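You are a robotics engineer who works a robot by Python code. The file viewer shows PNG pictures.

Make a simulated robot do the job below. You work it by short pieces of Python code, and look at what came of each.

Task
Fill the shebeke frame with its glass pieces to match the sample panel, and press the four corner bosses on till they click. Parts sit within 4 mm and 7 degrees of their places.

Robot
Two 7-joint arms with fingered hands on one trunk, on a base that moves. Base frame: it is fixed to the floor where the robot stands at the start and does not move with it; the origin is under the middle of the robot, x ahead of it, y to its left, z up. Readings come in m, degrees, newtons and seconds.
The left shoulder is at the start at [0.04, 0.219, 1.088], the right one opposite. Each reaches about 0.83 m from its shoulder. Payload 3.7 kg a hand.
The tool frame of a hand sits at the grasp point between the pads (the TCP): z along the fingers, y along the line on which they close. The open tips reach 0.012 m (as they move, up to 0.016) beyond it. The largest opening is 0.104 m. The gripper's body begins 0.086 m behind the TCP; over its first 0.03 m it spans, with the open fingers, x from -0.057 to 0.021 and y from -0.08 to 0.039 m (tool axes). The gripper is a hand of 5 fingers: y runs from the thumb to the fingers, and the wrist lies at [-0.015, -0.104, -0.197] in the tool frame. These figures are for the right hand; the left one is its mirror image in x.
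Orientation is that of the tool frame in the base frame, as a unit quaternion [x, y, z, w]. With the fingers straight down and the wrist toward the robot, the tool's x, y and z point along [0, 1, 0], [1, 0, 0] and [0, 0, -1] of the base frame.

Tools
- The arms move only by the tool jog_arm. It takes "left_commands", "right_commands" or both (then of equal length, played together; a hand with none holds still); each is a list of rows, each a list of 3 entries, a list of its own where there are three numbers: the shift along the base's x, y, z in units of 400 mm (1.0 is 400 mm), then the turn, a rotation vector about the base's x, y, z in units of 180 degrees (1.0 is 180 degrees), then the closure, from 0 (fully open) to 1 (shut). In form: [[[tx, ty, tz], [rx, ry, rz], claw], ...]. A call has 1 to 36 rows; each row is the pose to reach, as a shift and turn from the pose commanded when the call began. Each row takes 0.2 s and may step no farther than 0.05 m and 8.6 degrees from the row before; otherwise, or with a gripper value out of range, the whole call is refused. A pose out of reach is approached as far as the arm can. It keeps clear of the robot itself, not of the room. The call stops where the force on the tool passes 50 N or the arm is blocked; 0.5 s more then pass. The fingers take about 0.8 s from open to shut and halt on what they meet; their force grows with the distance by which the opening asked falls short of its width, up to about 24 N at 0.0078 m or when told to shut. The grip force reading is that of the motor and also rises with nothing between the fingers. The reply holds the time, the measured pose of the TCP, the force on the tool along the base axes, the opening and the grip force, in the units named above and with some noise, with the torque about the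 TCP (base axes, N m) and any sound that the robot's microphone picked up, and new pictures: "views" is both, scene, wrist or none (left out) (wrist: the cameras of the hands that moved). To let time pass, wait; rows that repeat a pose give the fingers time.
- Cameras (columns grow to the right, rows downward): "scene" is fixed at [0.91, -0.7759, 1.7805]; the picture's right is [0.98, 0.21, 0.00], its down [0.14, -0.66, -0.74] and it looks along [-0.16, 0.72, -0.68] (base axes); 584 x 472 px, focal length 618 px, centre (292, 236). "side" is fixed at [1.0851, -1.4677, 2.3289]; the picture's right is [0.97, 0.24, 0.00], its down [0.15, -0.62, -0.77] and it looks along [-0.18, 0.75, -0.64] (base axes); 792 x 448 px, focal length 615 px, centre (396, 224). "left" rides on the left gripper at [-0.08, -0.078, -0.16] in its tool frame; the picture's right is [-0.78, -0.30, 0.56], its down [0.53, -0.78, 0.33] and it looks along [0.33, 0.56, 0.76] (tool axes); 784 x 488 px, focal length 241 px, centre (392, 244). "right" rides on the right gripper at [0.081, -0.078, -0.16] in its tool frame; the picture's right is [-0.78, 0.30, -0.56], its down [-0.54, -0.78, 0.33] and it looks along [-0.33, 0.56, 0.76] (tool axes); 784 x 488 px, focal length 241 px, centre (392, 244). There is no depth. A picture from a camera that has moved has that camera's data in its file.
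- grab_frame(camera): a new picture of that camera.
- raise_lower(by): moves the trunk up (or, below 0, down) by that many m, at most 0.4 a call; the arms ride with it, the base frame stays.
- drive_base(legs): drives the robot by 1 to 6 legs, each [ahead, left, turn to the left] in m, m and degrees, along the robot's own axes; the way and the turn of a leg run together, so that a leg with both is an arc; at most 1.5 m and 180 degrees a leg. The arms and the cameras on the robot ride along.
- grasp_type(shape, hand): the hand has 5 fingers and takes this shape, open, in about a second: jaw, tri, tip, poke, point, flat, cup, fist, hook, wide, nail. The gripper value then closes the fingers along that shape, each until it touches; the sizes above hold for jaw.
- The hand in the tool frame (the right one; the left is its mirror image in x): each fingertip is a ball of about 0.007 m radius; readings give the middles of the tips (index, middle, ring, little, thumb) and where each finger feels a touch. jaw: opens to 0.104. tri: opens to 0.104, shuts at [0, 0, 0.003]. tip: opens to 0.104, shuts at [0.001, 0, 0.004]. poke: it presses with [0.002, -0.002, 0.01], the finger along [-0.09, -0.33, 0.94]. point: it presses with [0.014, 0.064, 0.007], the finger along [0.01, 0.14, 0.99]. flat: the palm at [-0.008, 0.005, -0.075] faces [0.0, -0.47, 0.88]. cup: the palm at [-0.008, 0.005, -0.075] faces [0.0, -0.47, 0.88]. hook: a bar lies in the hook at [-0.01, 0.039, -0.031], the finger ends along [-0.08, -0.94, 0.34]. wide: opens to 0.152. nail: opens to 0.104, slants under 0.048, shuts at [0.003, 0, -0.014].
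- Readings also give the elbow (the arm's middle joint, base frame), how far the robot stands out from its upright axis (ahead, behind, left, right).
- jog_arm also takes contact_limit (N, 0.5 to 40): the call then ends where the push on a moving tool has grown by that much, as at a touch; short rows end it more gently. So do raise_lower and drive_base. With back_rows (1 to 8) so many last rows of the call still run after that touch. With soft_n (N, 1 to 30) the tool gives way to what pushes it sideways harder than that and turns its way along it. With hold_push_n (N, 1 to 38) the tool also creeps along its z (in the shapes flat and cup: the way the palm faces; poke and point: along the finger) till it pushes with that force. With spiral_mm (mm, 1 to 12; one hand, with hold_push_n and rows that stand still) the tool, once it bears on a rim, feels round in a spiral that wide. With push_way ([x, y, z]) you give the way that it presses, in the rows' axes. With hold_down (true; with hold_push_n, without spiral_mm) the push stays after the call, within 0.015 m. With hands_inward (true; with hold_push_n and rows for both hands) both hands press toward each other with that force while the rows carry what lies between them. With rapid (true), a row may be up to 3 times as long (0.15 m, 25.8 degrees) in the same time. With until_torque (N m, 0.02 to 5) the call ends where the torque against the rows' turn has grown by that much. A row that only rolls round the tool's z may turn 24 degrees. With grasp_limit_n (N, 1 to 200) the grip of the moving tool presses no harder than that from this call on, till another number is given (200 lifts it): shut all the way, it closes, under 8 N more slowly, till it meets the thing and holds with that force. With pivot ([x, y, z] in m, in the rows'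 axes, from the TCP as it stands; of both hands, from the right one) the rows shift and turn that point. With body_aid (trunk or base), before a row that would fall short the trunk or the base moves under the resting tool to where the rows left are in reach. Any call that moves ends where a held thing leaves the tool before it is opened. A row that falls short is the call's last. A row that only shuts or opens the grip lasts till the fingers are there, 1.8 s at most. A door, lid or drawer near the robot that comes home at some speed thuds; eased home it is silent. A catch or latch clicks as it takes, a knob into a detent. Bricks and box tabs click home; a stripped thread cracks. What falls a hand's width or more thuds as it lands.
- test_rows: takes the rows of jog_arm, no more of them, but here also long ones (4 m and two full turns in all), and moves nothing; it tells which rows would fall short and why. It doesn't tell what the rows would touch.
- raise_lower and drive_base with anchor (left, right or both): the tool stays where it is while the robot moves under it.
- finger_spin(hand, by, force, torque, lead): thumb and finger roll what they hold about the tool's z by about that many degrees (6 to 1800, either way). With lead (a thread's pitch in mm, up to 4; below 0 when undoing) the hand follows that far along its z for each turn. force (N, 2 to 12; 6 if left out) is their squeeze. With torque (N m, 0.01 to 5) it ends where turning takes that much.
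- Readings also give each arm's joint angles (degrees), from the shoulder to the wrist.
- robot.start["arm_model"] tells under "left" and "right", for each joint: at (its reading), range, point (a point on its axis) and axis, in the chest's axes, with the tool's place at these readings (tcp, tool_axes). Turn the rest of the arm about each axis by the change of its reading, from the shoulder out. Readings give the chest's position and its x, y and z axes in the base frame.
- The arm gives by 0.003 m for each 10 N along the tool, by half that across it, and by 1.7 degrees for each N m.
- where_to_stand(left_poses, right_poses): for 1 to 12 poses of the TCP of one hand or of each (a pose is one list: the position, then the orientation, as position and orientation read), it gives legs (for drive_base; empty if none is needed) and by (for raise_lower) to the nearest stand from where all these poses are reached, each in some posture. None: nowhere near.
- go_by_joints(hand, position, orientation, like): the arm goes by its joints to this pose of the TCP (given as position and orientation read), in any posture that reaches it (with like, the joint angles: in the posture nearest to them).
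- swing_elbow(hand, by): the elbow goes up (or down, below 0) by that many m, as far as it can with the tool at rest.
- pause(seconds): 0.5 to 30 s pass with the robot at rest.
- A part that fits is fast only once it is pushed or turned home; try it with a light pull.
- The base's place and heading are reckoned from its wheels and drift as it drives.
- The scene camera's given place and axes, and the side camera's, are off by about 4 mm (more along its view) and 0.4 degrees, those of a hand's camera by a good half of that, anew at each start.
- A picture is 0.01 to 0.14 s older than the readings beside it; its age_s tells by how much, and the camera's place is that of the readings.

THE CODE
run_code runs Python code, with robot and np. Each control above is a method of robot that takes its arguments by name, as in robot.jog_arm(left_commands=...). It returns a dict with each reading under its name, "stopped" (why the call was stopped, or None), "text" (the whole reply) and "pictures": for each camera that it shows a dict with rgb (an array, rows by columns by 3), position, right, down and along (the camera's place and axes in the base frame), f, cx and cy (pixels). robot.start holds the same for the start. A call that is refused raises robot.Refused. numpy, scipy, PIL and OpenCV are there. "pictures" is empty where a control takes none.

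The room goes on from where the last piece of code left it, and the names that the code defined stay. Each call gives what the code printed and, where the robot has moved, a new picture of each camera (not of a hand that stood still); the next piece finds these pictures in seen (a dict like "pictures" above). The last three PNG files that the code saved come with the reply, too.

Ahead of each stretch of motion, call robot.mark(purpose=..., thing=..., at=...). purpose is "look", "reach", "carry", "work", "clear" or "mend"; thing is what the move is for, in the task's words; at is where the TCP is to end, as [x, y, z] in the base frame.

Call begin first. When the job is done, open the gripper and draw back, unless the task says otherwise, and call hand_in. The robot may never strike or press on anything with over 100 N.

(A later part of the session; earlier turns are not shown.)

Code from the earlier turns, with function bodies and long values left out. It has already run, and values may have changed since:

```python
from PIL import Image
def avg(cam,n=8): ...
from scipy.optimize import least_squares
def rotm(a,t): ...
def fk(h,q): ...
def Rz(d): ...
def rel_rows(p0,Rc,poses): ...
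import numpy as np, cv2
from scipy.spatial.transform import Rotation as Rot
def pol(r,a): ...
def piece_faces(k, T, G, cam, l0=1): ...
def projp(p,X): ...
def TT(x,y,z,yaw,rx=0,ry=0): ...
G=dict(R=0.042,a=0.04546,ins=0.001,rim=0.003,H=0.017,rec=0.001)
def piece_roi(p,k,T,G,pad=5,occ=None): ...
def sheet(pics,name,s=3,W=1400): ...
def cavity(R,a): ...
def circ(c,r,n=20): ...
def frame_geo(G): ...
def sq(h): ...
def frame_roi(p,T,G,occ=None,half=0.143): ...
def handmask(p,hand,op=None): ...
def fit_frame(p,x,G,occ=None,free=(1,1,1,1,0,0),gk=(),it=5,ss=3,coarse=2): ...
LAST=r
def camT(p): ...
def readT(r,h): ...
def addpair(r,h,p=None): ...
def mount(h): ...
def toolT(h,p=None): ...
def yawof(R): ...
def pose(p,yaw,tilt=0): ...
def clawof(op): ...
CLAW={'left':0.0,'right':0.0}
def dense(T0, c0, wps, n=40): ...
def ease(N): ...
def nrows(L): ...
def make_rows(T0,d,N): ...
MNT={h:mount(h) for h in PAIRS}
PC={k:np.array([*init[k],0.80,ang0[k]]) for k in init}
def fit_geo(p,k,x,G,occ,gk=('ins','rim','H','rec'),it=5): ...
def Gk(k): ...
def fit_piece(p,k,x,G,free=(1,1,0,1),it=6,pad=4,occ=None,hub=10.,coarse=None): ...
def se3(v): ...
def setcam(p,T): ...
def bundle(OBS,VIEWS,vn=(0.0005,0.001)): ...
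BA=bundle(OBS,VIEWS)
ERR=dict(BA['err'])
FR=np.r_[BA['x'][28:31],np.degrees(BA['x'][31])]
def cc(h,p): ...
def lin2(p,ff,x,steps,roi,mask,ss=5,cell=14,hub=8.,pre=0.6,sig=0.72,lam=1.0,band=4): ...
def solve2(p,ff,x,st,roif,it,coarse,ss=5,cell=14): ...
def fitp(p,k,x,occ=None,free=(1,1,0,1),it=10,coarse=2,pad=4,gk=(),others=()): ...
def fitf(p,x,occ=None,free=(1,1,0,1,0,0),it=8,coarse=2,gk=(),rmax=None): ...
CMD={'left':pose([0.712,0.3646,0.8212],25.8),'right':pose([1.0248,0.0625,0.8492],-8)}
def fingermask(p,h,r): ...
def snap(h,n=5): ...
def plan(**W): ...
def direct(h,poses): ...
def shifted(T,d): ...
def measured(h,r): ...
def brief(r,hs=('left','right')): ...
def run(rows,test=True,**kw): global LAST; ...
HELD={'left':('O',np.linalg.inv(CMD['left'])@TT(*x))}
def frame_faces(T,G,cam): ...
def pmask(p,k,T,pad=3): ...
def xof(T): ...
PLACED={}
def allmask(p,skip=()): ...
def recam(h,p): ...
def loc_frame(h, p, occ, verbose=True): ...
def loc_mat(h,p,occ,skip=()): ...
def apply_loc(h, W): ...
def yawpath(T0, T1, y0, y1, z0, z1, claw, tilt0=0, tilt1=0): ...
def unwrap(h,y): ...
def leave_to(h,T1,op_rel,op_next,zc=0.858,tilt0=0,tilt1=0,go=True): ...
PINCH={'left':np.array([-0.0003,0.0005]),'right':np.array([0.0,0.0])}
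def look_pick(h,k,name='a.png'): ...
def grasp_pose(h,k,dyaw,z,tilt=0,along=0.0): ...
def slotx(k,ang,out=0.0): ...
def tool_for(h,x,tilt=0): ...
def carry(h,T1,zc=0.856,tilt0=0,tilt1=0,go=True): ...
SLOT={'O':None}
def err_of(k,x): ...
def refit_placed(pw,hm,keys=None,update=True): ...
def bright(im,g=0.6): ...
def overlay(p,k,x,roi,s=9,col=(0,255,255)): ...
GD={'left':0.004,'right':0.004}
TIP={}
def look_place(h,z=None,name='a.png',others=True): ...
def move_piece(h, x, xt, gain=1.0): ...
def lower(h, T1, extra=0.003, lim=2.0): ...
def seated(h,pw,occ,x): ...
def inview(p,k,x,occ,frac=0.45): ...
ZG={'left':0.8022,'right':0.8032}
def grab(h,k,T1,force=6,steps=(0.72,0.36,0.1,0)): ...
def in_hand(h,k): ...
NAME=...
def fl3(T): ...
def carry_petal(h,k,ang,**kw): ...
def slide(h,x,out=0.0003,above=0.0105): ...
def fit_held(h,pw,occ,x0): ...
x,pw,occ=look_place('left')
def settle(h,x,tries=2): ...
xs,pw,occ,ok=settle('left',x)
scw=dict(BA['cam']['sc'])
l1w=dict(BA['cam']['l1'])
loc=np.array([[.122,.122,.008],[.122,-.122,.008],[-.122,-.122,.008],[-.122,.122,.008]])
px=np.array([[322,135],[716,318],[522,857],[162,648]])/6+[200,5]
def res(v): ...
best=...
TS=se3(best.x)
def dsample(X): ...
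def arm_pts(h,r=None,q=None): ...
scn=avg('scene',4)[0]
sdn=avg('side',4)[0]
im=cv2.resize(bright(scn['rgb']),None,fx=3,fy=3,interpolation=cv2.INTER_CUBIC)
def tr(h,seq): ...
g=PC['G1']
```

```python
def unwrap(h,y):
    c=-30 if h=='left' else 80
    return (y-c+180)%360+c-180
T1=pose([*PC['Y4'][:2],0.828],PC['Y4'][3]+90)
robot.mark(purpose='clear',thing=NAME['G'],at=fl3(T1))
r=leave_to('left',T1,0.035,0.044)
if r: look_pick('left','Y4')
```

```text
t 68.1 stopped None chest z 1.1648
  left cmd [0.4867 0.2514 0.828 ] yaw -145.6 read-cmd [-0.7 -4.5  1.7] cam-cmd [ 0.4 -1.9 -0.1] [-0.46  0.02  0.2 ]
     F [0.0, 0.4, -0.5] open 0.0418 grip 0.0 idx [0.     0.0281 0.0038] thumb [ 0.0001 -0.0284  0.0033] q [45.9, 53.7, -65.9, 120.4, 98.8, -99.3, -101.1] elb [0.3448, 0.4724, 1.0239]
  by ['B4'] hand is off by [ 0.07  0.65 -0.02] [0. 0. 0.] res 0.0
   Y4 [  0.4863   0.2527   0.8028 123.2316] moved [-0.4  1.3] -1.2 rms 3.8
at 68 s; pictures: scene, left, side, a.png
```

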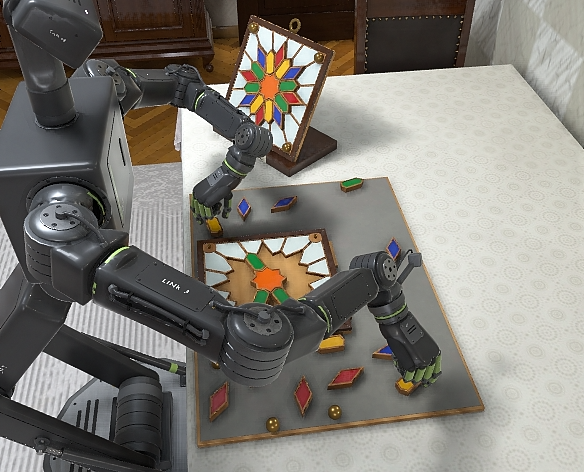

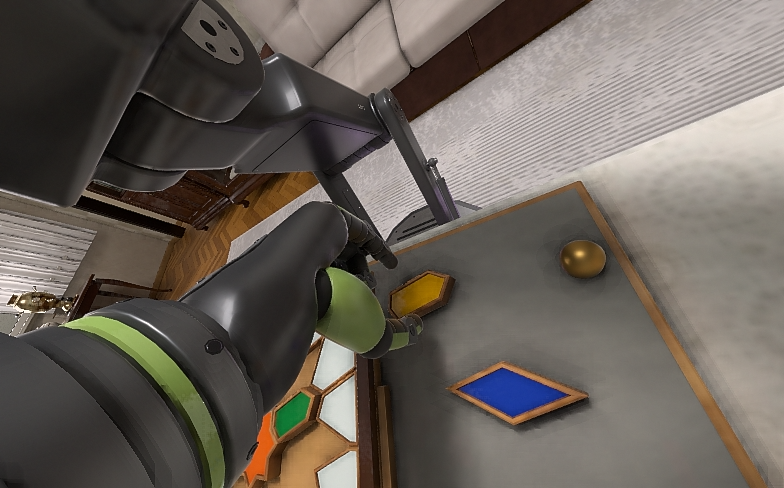

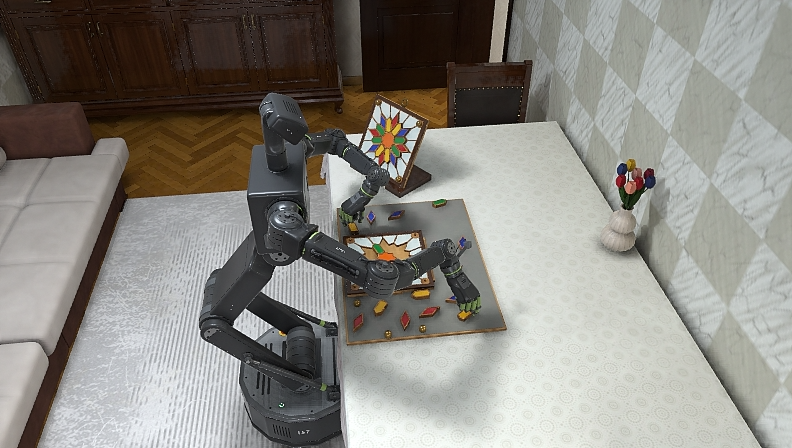

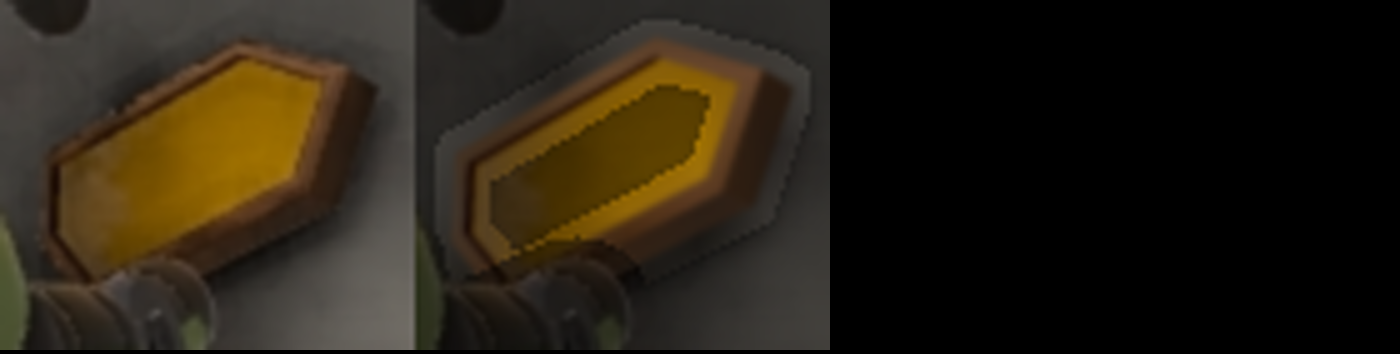

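```python
for h,d in (('left',[-0.0003,0.0022,0]),('right',[0,0.0012,0])):
    D_=np.eye(4);D_[:3,3]=d
    ERR[h]=np.linalg.inv(MNT[h])@np.linalg.inv(D_)@MNT[h]@ERR[h];CMD[h]=CMD[h]@D_
PINCH={'left':np.array([0.0,0.0]),'right':np.array([0.0,0.0005])}
T1=grasp_pose('left','Y4',90,ZG['left'],along=0.0005)
robot.mark(purpose='reach',thing=NAME['Y'],at=fl3(T1))
if grab('left','Y4',T1):
    o=carry_petal('left','Y4',-157.5)
    if o: x,pw,occ=o
```

```text
t 70.6 stopped None chest z 1.1648
  left cmd [0.486  0.2532 0.8022] yaw -146.8 read-cmd [ 0.6 -1.8  1.1] cam-cmd [-0.  -1.1 -0.5] [-0.58  0.15  0.11]
     F [0.5, 0.1, 0.3] open 0.0268 grip 6.2 idx [-0.0002  0.0188  0.0039] thumb [ 0.0007 -0.0218  0.0037] q [43.8, 52.8, -67.5, 117.3, 95.3, -98.2, -105.2] elb [0.3464, 0.4695, 1.015]
  > left_touch: [[0.0005, 0.0137, 0.0037], -, -, -, [-0.0004, -0.0162, 0.0035]]
  by ['B4'] hand is off by [-0.41  0.76 -0.04] [-0.    0.    0.01] res 0.0
  held Y4 shift on closing [ 0.95 -0.01] 0.84 in tool [ 1.89 -0.71 -0.66] rms 3.8
to [0.6101, 0.0514, 0.8217] -47.702004336068484
t 74.4 stopped None chest z 1.1659
  left cmd [0.6101 0.0514 0.8217] yaw -47.7 read-cmd [ 1.7 -4.3  2.5] cam-cmd [-0.  -3.5  0.3] [ 0.18 -0.25 -0.07]
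     F [0.1, 0.6, 0.2] open 0.0246 grip 6.8 idx [-0.0002  0.0188  0.0039] thumb [ 0.0007 -0.0218  0.0037] q [37.4, 28.3, -69.8, 128.0, 37.1, -72.6, 15.9] elb [0.4123, 0.382, 0.935]
  > left_touch: [[0.0001, 0.0143, 0.0039], -, -, -, [0.0001, -0.0154, 0.0034]]
  frame seen off by [-0.5   3.77 -0.94] [ 1.15  1.38 -0.49] rms 9.0
  held Y4 out/left/turn [ 6.58  0.96 -1.4 ] above seat 12.6 lowest over white 5.3 | vs grasp [-0.37  0.19] [-0.24 -0.9 ] rms 4.9
   laid G2 out/left/turn [ 0.78 -2.83  0.36] was [ 0.06  0.97 -0.09] rms 4.1
at 74 s; pictures: scene, left, side, a.png
```

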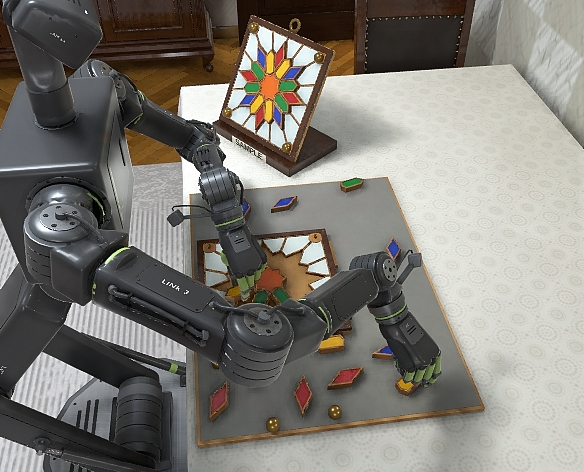

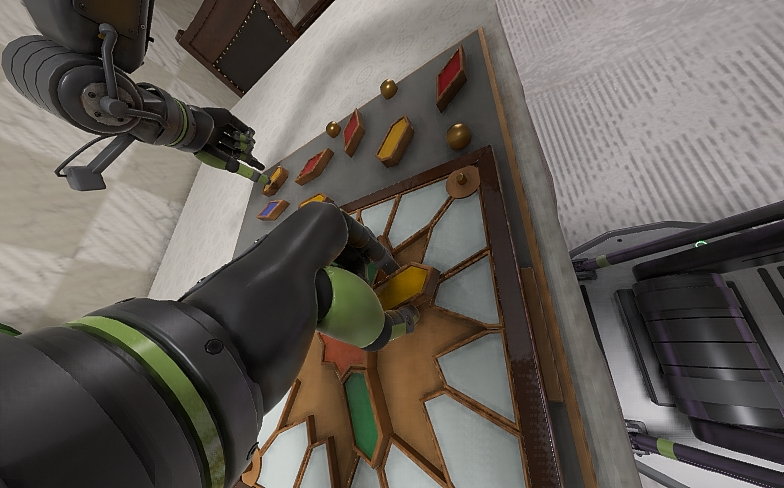

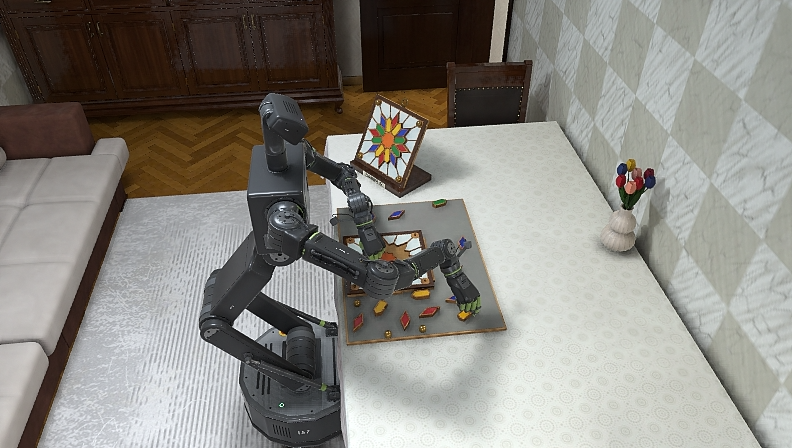

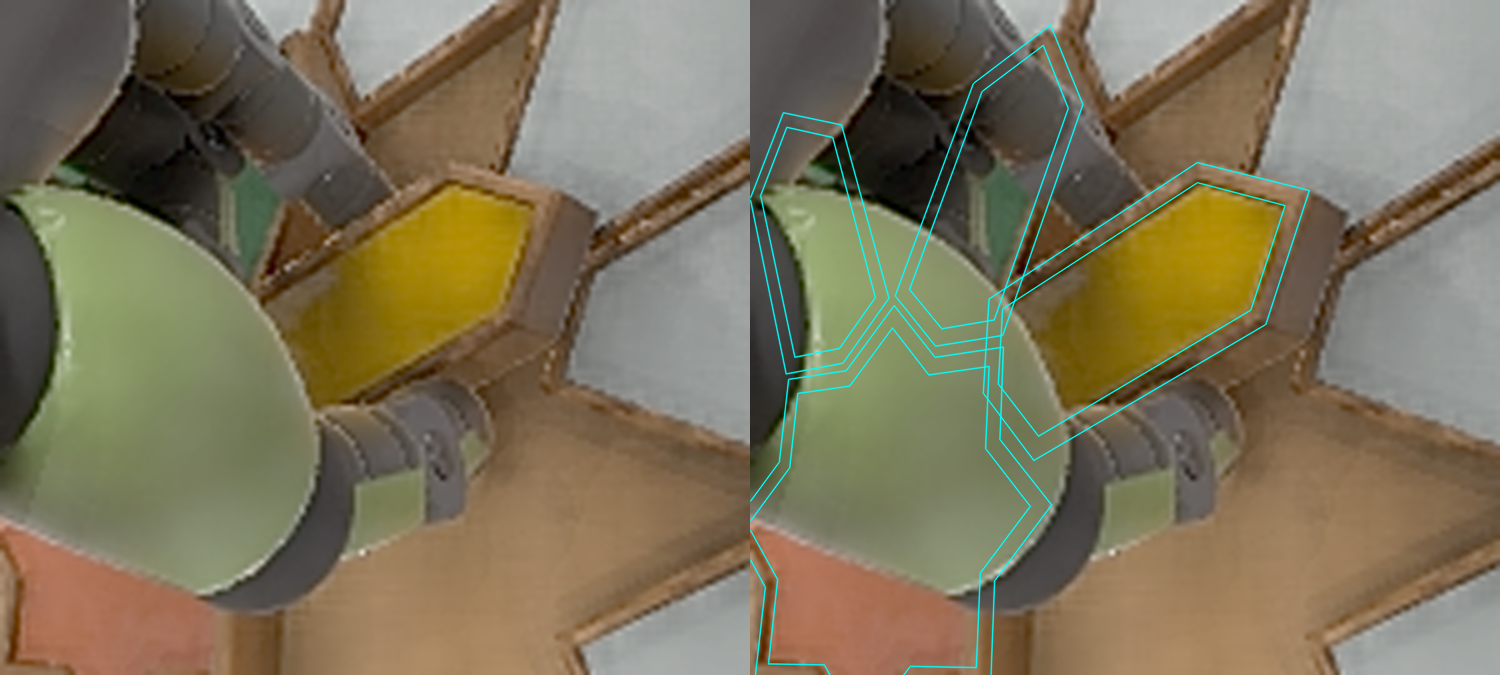

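```python
PLACED['G2']=xs
def loc_frame(h,p,occ,verbose=True):
    def masks(q):
        o2=occ|allmask(q)
        return o2|pmask(p,HELD[h][0],CMD[h]@HELD[h][1],4) if h in HELD else o2
    x,rms,pic,A=fitf(p,[*FR,0,0],masks(p),free=(1,1,0,1,0,0),it=6,coarse=6)
    for rep in range(3):
        W=TT(*FR)@np.linalg.inv(TT(*x));x_=x.copy()
        x,rms,pic,A=fitf(p,x,masks(setcam(p,W@camT(p))),free=(1,1,1,1,1,1),it=8,coarse=1 if rep==0 else 0)
        if np.abs(x-x_)[:3].max()<0.0003 or (rep==0 and np.abs(x-x_)[:3].max()<0.001): break
    if verbose: print('  frame seen off by',np.round((x[:3]-FR[:3])*1000,2),np.round(x[3:]-[FR[3],0,0],2),'rms %.1f'%rms)
    if rms>8.5 or np.abs(x[4:]).max()>0.9: sheet([pic],'bad.png',2);raise RuntimeError('frame fit is poor')
    return TT(*FR)@np.linalg.inv(TT(*x)),pic
TIP['left']=0
x,pw,occ=look_place('left')
```

```text
frame seen off by [0.4  2.23 1.75] [-1.07  0.02  0.26] rms 5.4
  held Y4 out/left/turn [ 7.9   3.95 -0.47] above seat 10.7 lowest over white 2.6 | vs grasp [0.25 0.29] [-0.4   1.87] rms 5.1
   laid G2 out/left/turn [-0.1  -0.63  0.52] was [ 0.06  0.97 -0.09] rms 3.9
at 74 s; pictures: a.png
```

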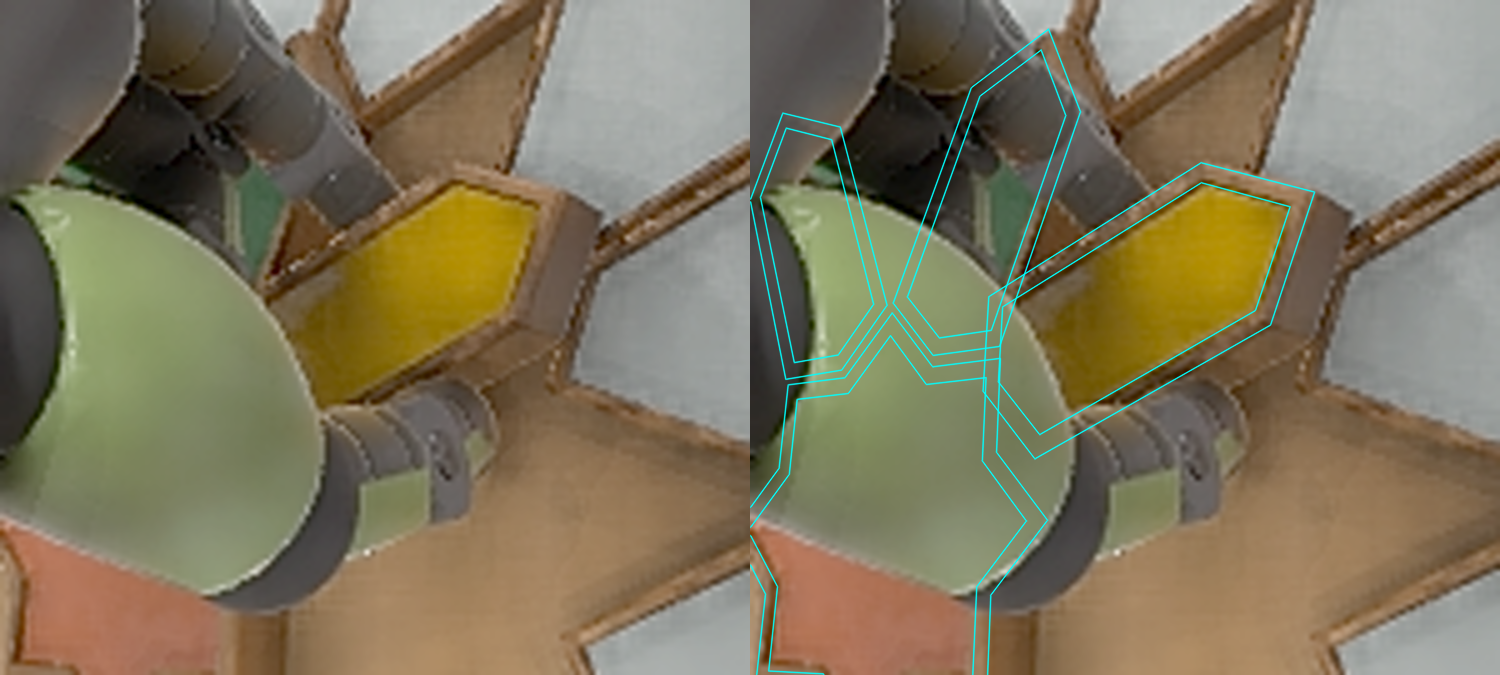

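```python
def slide(h,x,out=0.0003,above=0.0105):
    k=HELD[h][0];xt=slotx(k,SLOT[k],out);xt[2]+=above;e=err_of(k,x)
    T1=move_piece(h,x,xt);xm=slotx(k,SLOT[k],out+max(0,e[0]/1000-out)*0.5);xm[2]=(xt[2]+x[2])/2
    r=run(direct(h,[(move_piece(h,x,xm),1),(T1,1)]))
    return look_place(h)
xs,pw,occ,ok=settle('left',x)
```

```text
t 75.2 stopped None chest z 1.1659
  left cmd [0.613 0.054 0.821] yaw -47.3 read-cmd [2.2 1.4 2.1] cam-cmd [1.4 2.3 0.7] [ 0.07 -0.37  0.06]
     F [-0.3, 0.1, -0.1] open 0.0246 grip 5.8 idx [-0.0002  0.0188  0.0039] thumb [ 0.0007 -0.0218  0.0037] q [37.5, 29.7, -69.1, 127.8, 38.0, -71.8, 15.3] elb [0.4073, 0.3862, 0.9378]
  > left_touch: [[-0.0006, 0.014, 0.0044], -, -, -, [-0.0004, -0.0165, 0.0019]]
  frame seen off by [-0.46 -0.2  -0.58] [-0.06  0.03  0.27] rms 5.5
  held Y4 out/left/turn [ 0.87  0.16 -3.02] above seat 10.1 lowest over white 1.1 | vs grasp [-0.57 -0.43] [-3.48 -3.96] rms 4.8
   laid G2 out/left/turn [-0.26 -0.61  0.42] was [-0.1  -0.63  0.52] rms 4.2
t 75.7 stopped None chest z 1.1659
  left cmd [0.6139 0.0547 0.821 ] yaw -44.2 read-cmd [1.8 1.1 2. ] cam-cmd [ 0.3  2.6 -0.9] [-0.41 -0.3  -0.  ]
     F [0.0, 0.4, -1.1] open 0.0246 grip 6.5 idx [-0.0002  0.0188  0.0039] thumb [ 0.0007 -0.0218  0.0037] q [36.3, 29.6, -68.6, 128.4, 35.6, -72.4, 18.2] elb [0.4057, 0.3839, 0.9336]
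  > left_touch: [[-0.0001, 0.0143, 0.0048], -, -, -, [0.0, -0.0164, 0.0028]]
  frame seen off by [-0.03  0.27 -0.26] [0.02 0.65 0.15] rms 5.4
  held Y4 out/left/turn [-0.47 -0.14  3.56] above seat 10.2 lowest over white 2.5 | vs grasp [-0.05  0.19] [0.11 1.24] rms 4.5
   laid G2 out/left/turn [ 0.07 -0.76  0.42] was [-0.26 -0.61  0.42] rms 3.7
not aligned
at 76 s; pictures: scene, left, side, a.png
```

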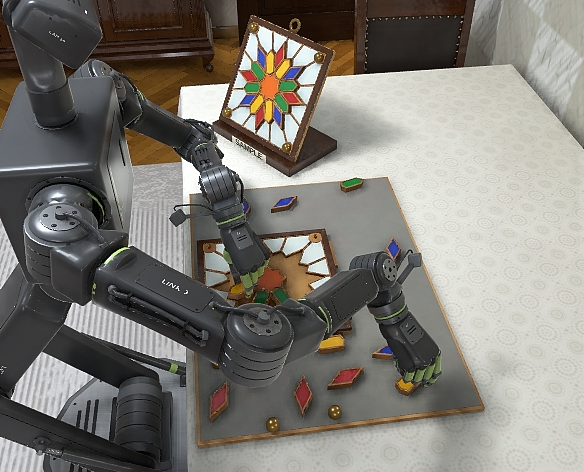

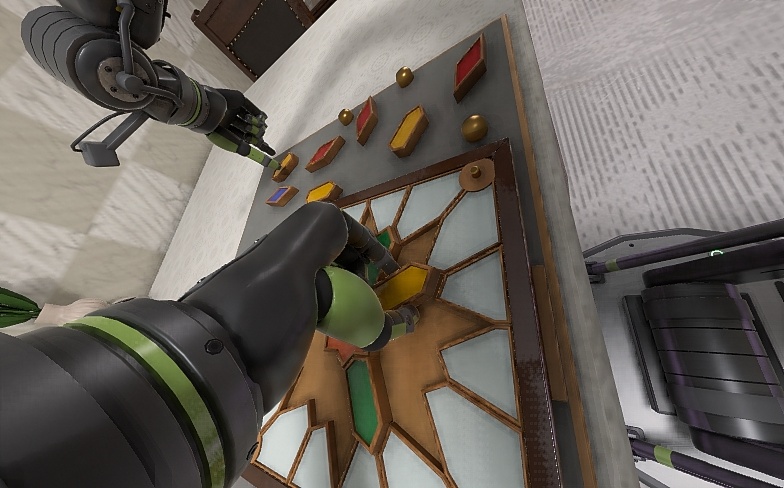

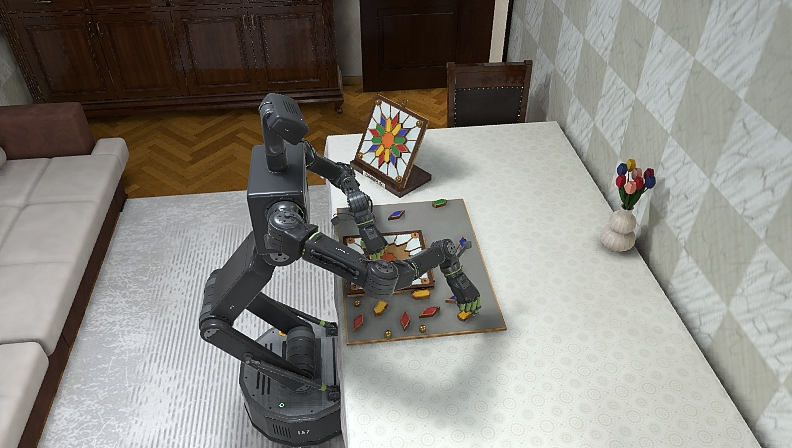

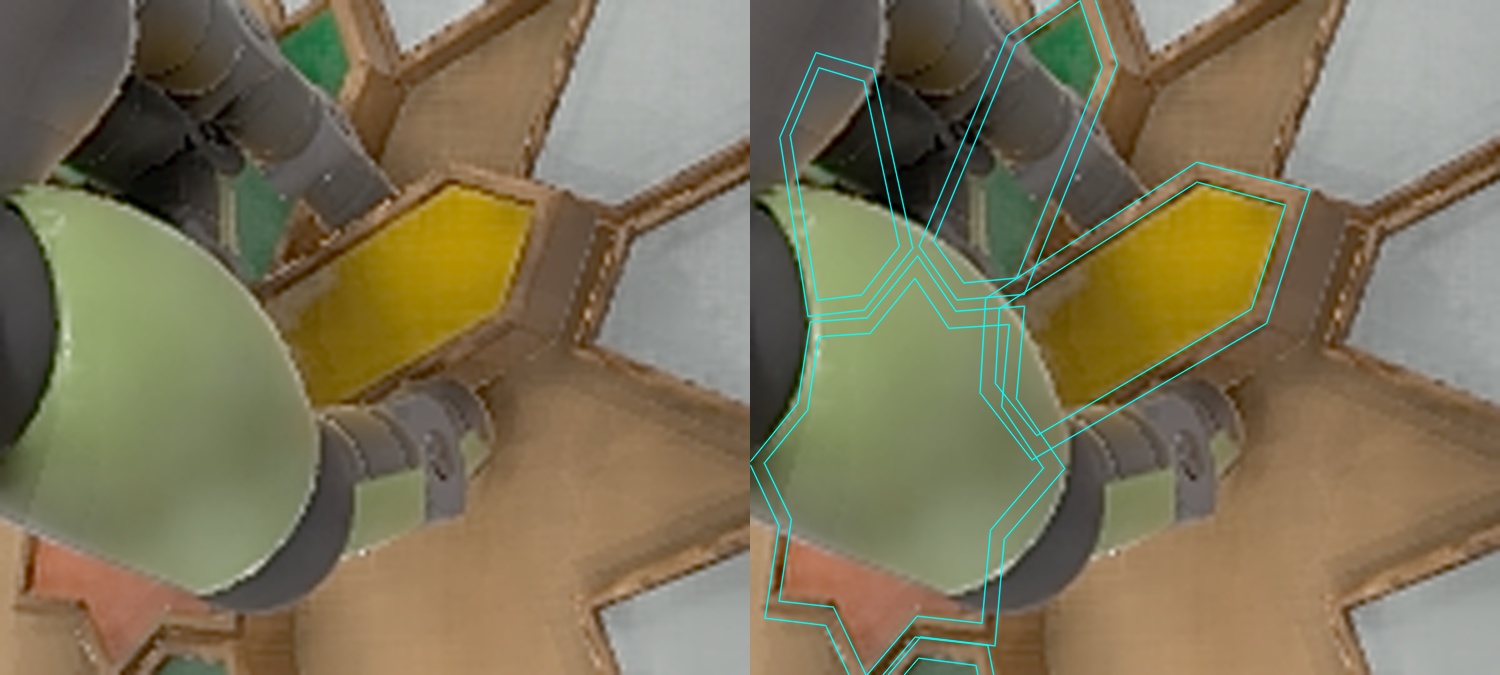

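```python
def fit_held(h,pw,occ,x0):
    k=HELD[h][0];x0=np.array(x0,float)
    T0=TT(*x0);ax=(CMD[h][:3,:3]@[0,1,0]);piv=x0[:3]-[0,0,GD[h]]
    def Tof(v):
        R=Rz(v[2])@rotm(ax,np.radians(v[3]));T=np.eye(4);T[:3,:3]=R@T0[:3,:3];T[:3,3]=piv+[v[0],v[1],0]+R@(x0[:3]-piv);return T
    ff=lambda v:piece_faces(k,Tof(v),G,pw['position'])[0];rf=lambda v:piece_roi(pw,k,Tof(v),G,0,occ)
    v,rms,pic,A=solve2(pw,ff,np.zeros(4),np.array([.0003,.0003,0,1.0]),rf,12,0)
    v2,rms2,pic2,A=solve2(pw,ff,v,np.array([.0003,.0003,.6,1.0]),rf,12,1)
    if rms2<0.8*rms: print('  (grip has turned)',np.round(v,4),rms);v,rms,pic=v2,rms2,pic2
    return x0+[v[0],v[1],0,v[2]],Tof(v),v,rms,pic
def lower(h,T1,extra=0.003,lim=2.0):
    T0=CMD[h].copy();d=T0[2,3]-T1[2,3];zs=[d-0.0003];z=d-0.0003
    if np.degrees(Rot.from_matrix(T1[:3,:3]@T0[:3,:3].T).magnitude())>1.5 or np.linalg.norm((T1-T0)[:2,3])>0.0012: zs.append(d-0.0008)
    while z>-extra:
        z-=0.003 if z>0.0055 else (0.0015 if z>0.002 else 0.001);zs.append(z)
    r=run(direct(h,[(shifted(T1,[0,0,z]),CLAW[h]) for z in zs]),contact_limit=lim)
    if r is not None and r['stopped']: CMD[h]=shifted(T1,[0,0,CMD[h][2,3]-T1[2,3]])
    return r
h='left';x,pw,occ=look_place(h)
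r=lower(h,move_piece(h,x,slotx('Y4',SLOT['Y4'],-0.0001),gain=0.95))
x,pw,occ=look_place(h);xs=seated(h,pw,occ,x)
```

```text
frame seen off by [-0.07  0.18  0.13] [-0.01  0.62  0.11] rms 5.3
  held Y4 out/left/turn [-0.32 -0.04  3.47] above seat 10.2 lowest over white 2.6 | vs grasp [-0.08  0.05] [0.   1.19] rms 4.6
   laid G2 out/left/turn [ 0.   -0.77  0.52] was [ 0.07 -0.76  0.42] rms 4.0
t 77.7 stopped stopped in row 8 (left hand): the force on the tool changed by as much as was asked; the commanded pose now lies on the row's line, as far along as the tool got chest z 1.1659
  left cmd [0.6145 0.0574 0.8129] yaw -47.3 read-cmd [ 0.3 -0.6  0.3] cam-cmd [-0.3  0.6 -0.3] [ 0.07  0.03 -0.08]
     F [0.8, -0.4, 0.6] open 0.0248 grip 6.1 idx [-0.0002  0.0188  0.0039] thumb [ 0.0001 -0.0214  0.0026] q [36.5, 30.1, -69.4, 126.8, 37.4, -70.1, 14.5] elb [0.4035, 0.3883, 0.9334]
  > left_touch: [[0.0004, 0.0143, 0.0039], -, -, -, [0.0, -0.0158, 0.0033]]
  > stopped in row 8 (left hand): the force on the tool changed by as much as was asked; the commanded pose now lies on the row's line, as far along as the tool got
  frame seen off by [ 0.23 -1.08  0.86] [-0.22  0.33  0.17] rms 5.3
  held Y4 out/left/turn [-1.26 -0.45  0.39] above seat 0.8 lowest over white -7.6 | vs grasp [0.56 0.23] [0.   2.52] rms 4.8
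   laid G2 out/left/turn [ 0.37 -1.18  0.52] was [ 0.   -0.77  0.52] rms 3.9
  as seated [-1.06 -0.04 -1.43] rms 4.9
at 78 s; pictures: scene, left, side, a.png
```

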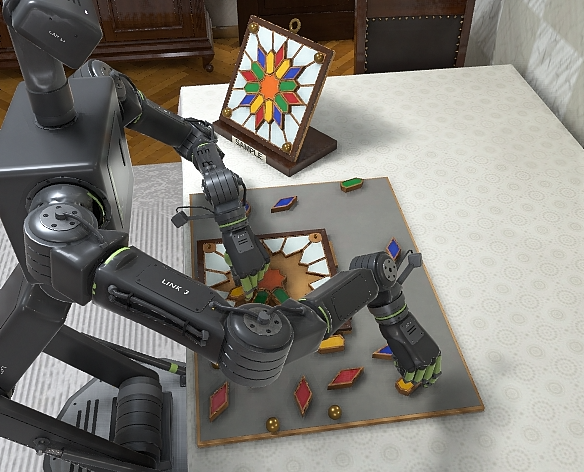

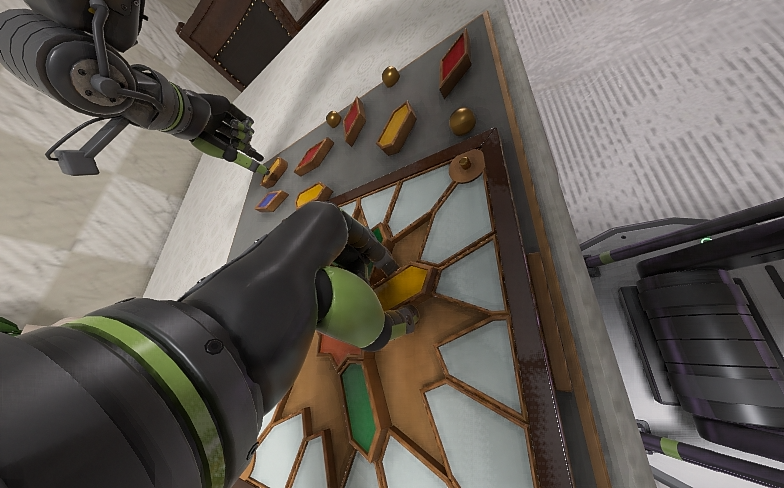

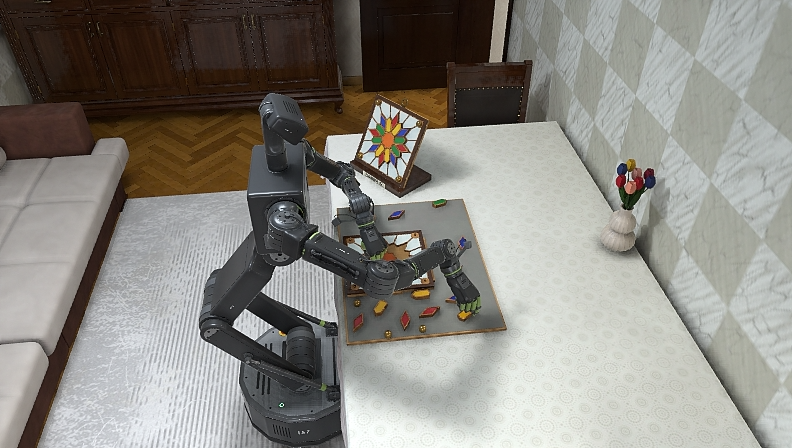

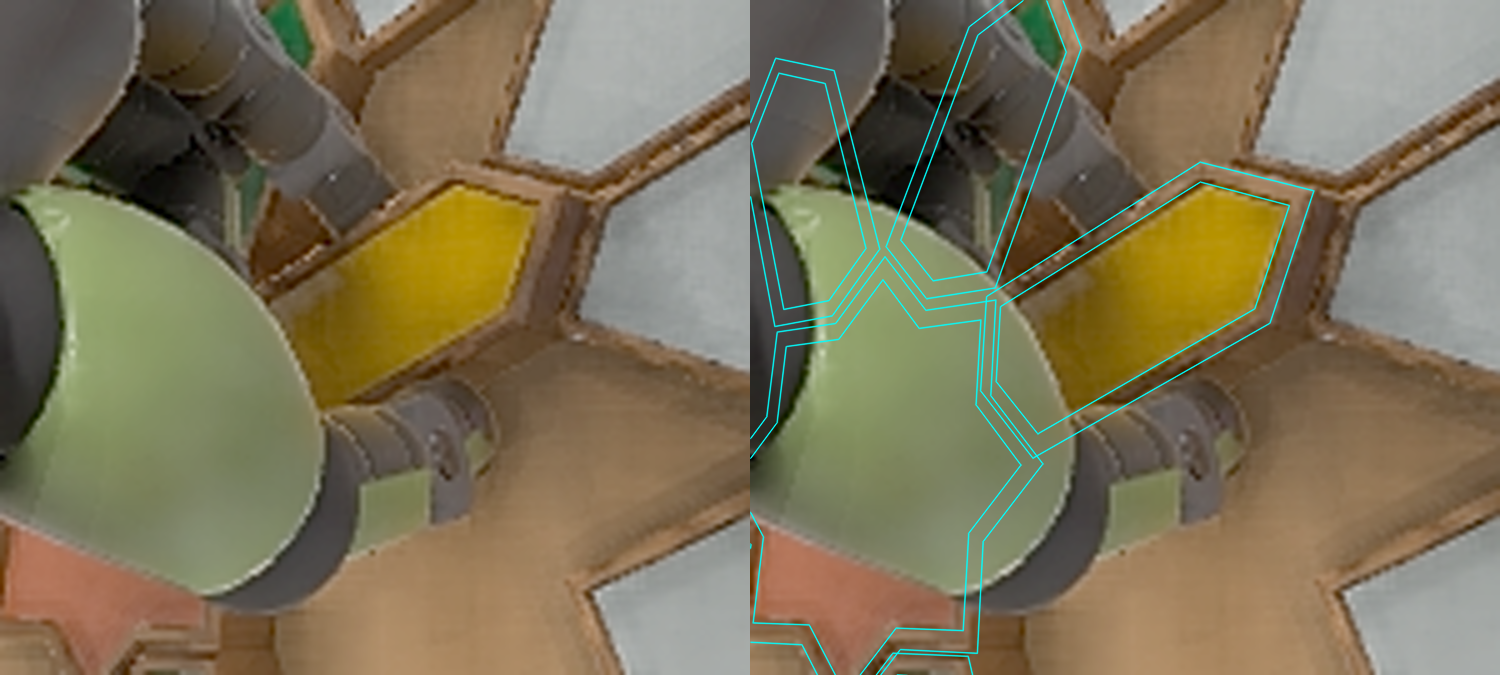

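```python
PLACED['Y4']=np.r_[xs[:3],xs[3]+1]
g=PC['G1'];y0=yawof(CMD['left'][:3,:3]);p0=CMD['left'][:3,3]
def rowsy(seq,p0,y0): return [[list(map(float,(np.array(p)-p0)/0.4)),[0,0,float((y-y0)/180)],0.6] for p,y in seq]
s1=slotx('G1',67.5)
seq=[([0.61,0.06,0.86],y0),([0.70,0.27,0.86],41),([*g[:2],0.86],129),([*g[:2],0.802],129),([*g[:2],0.856],129)]
for f in np.linspace(0,1,7)[1:]: seq.append(([*(g[:2]+(s1[:2]-g[:2])*f),0.856],129-311*f))
seq.append(([*s1[:2],0.81],-182))
print(robot.test_rows(left_commands=rowsy(seq,p0,y0))['text'])
for p_,y in seq:
    T=pose(p_,y);P_=np.array([[0.015,-0.104,-0.197],[0.01,-0.07,-0.15],[0.055,0,-0.09],[-0.08,-0.078,-0.16]])@T[:3,:3].T+T[:3,3]
    print(np.round(p_,3),round(y),np.round(P_[0],2),np.round(dsample(P_),3))
```

```text
every row is in reach
left fingertips at the last pose, as now bent (base frame): [[0.645, 0.162, 0.807], [0.666, 0.153, 0.87], [0.668, 0.137, 0.876], [0.668, 0.125, 0.882], [0.685, 0.161, 0.808]]
[0.61 0.06 0.86] -47 [0.55 0.15 1.06] [0.443 0.445 0.442 0.51 ]
[0.7  0.27 0.86] 41 [0.61 0.21 1.06] [0.376 0.339 0.245 0.416]
[0.782 0.485 0.86 ] 129 [0.84 0.39 1.06] [0.272 0.231 0.152 0.259]
[0.782 0.485 0.802] 129 [0.84 0.39 1.  ] [0.263 0.226 0.145 0.259]
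[0.782 0.485 0.856] 129 [0.84 0.39 1.05] [0.271 0.231 0.151 0.259]
[0.762 0.431 0.856] 77 [0.72 0.33 1.05] [0.274 0.235 0.139 0.302]
[0.742 0.377 0.856] 25 [0.64 0.35 1.05] [0.252 0.226 0.158 0.313]
[0.722 0.323 0.856] -26 [0.64 0.38 1.05] [0.219 0.219 0.218 0.293]
[0.702 0.269 0.856] -78 [0.7  0.37 1.05] [0.23  0.246 0.3   0.254]
[0.682 0.215 0.856] -130 [0.76 0.28 1.05] [0.328 0.326 0.378 0.257]
[0.662 0.161 0.856] -182 [0.77 0.14 1.05] [0.458 0.428 0.434 0.353]
[0.662 0.161 0.81 ] -182 [0.77 0.14 1.01] [0.443 0.413 0.422 0.339]
at 78 s; pictures: scene, side
```

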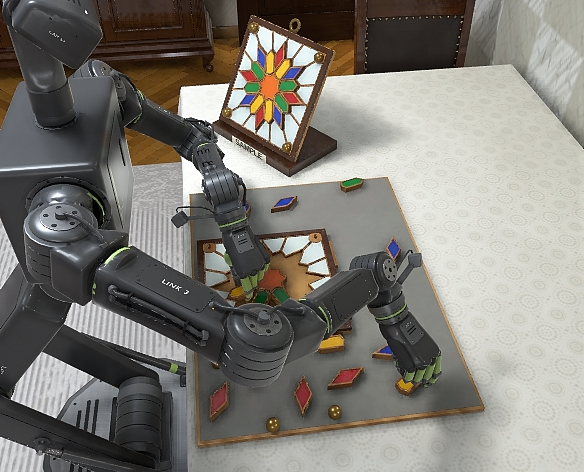

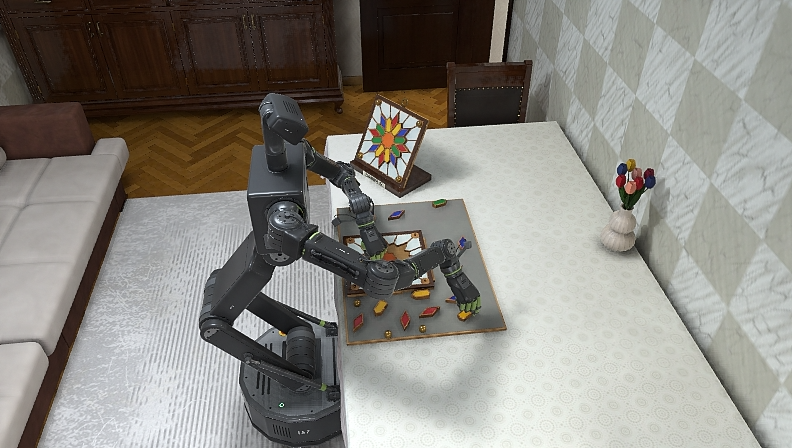

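```python
T1=pose([*PC['G1'][:2],0.828],PC['G1'][3]+90)
robot.mark(purpose='clear',thing=NAME['Y'],at=fl3(T1))
r=leave_to('left',T1,0.035,0.044)
if r: look_pick('left','G1','b.png')
if r and look_pick('right','Y1'):
    T1=grasp_pose('right','Y1',-90,ZG['right'],along=0.0005)
    robot.mark(purpose='reach',thing=NAME['Y'],at=fl3(T1))
    if grab('right','Y1',T1):
        def carry_petal(h,k,ang,**kw):
            SLOT[k]=ang;xh=slotx(k,ang,0.006);xh[2]+=0.011
            T1=tool_for(h,xh,kw.get('tilt1',0));print('to',fl3(T1),yawof(T1[:3,:3]))
            robot.mark(purpose='carry',thing=NAME[k[0]],at=fl3(tool_for(h,slotx(k,ang))))
            r=carry(h,T1,**kw)
            if r is None: return None
            return look_place(h)
        o=carry_petal('right','Y1',157.5)
        if o: x,pw,occ=o
```

```text
t 84.4 stopped None chest z 1.167
  left cmd [0.782  0.4846 0.828 ] yaw 129.0 read-cmd [1.  0.7 1.1] cam-cmd [ 2.4  1.3 -1.4] [0.06 0.43 0.1 ]
     F [0.5, -0.6, 0.4] open 0.0414 grip 0.0 idx [-0.0001  0.028   0.0038] thumb [ 0.0006 -0.03    0.0026] q [69.6, 12.2, -60.1, 29.1, 26.7, -104.1, 119.8] elb [0.5514, 0.3412, 1.0588]
  by [] hand is off by [0. 0. 0.] [0. 0. 0.] res None
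   G1 [ 0.7776  0.4807  0.8028 37.9108] moved [-4.4 -3.8] -1.1 rms 5.8
  by ['B2', 'R2'] hand is off by [-0.87  0.24 -0.36] [ 0.   -0.01  0.04] res 0.03
   Y1 [ 0.9768 -0.0825  0.8028 57.8946] moved [-0.1  0.1] -0.1 rms 5.0
t 87.0 stopped None chest z 1.167
  right cmd [ 0.9767 -0.0818  0.8032] yaw -32.1 read-cmd [-0.3  0.6  1.3] cam-cmd [0.2 0.3 1.8] [-0.13  0.14  0.01]
     F [0.7, 0.6, -0.2] open 0.028 grip 5.8 idx [0.0003 0.0201 0.0032] thumb [ 0.0007 -0.0215  0.0032] q [75.4, 34.5, -97.3, 77.3, -136.0, 80.3, -73.7] elb [0.7406, -0.2825, 1.0881]
  > right_touch: [[-0.0001, 0.0149, 0.0041], -, -, -, [0.0004, -0.0152, 0.0025]]
  by ['B2', 'R2'] hand is off by [ 0.84 -0.16 -0.2 ] [ 0.   -0.01 -0.05] res 0.03
  held Y1 shift on closing [0.15 0.21] 0.11 in tool [-0.55 -0.28  0.18] rms 4.2
to [0.591, 0.1013, 0.8231] 87.9767953434969
t 91.5 stopped None chest z 1.1675
  right cmd [0.591  0.1013 0.8231] yaw 88.0 read-cmd [-2.5  1.9  0.5] cam-cmd [-1.9  1.4  2.7] [ 0.24 -0.28  0.16]
     F [1.2, 0.1, 0.6] open 0.0286 grip 6.0 idx [0.0003 0.0201 0.0032] thumb [ 0.0007 -0.0197  0.0031] q [78.2, 27.1, -111.6, 128.0, -145.3, 49.4, -127.8] elb [0.7496, -0.2425, 1.0926]
  > right_touch: [[0.0001, 0.0149, 0.0039], -, -, -, [0.0001, -0.0149, 0.0024]]
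  frame seen off by [ 2.32 -3.37 -0.21] [-0.19 -0.23  0.2 ] rms 5.2
  held Y1 out/left/turn [ 7.58 -3.42  0.19] above seat 11.1 lowest over white 3.4 | vs grasp [0.9  0.42] [ 0.   -1.28] rms 5.2
   laid G3 out/left/turn [ 0.08  0.49 -0.1 ] was [0.08 0.01 0.31] rms 4.3
   laid G4 out/left/turn [0.34 1.12 1.14] was [-0.5   1.21  1.56] rms 4.8
   laid Y4 out/left/turn [-1.69 -0.43 -1.12] was [-1.06 -0.04 -0.43] rms 4.7
at 92 s; pictures: scene, right, left, side, b.png, a.png
```

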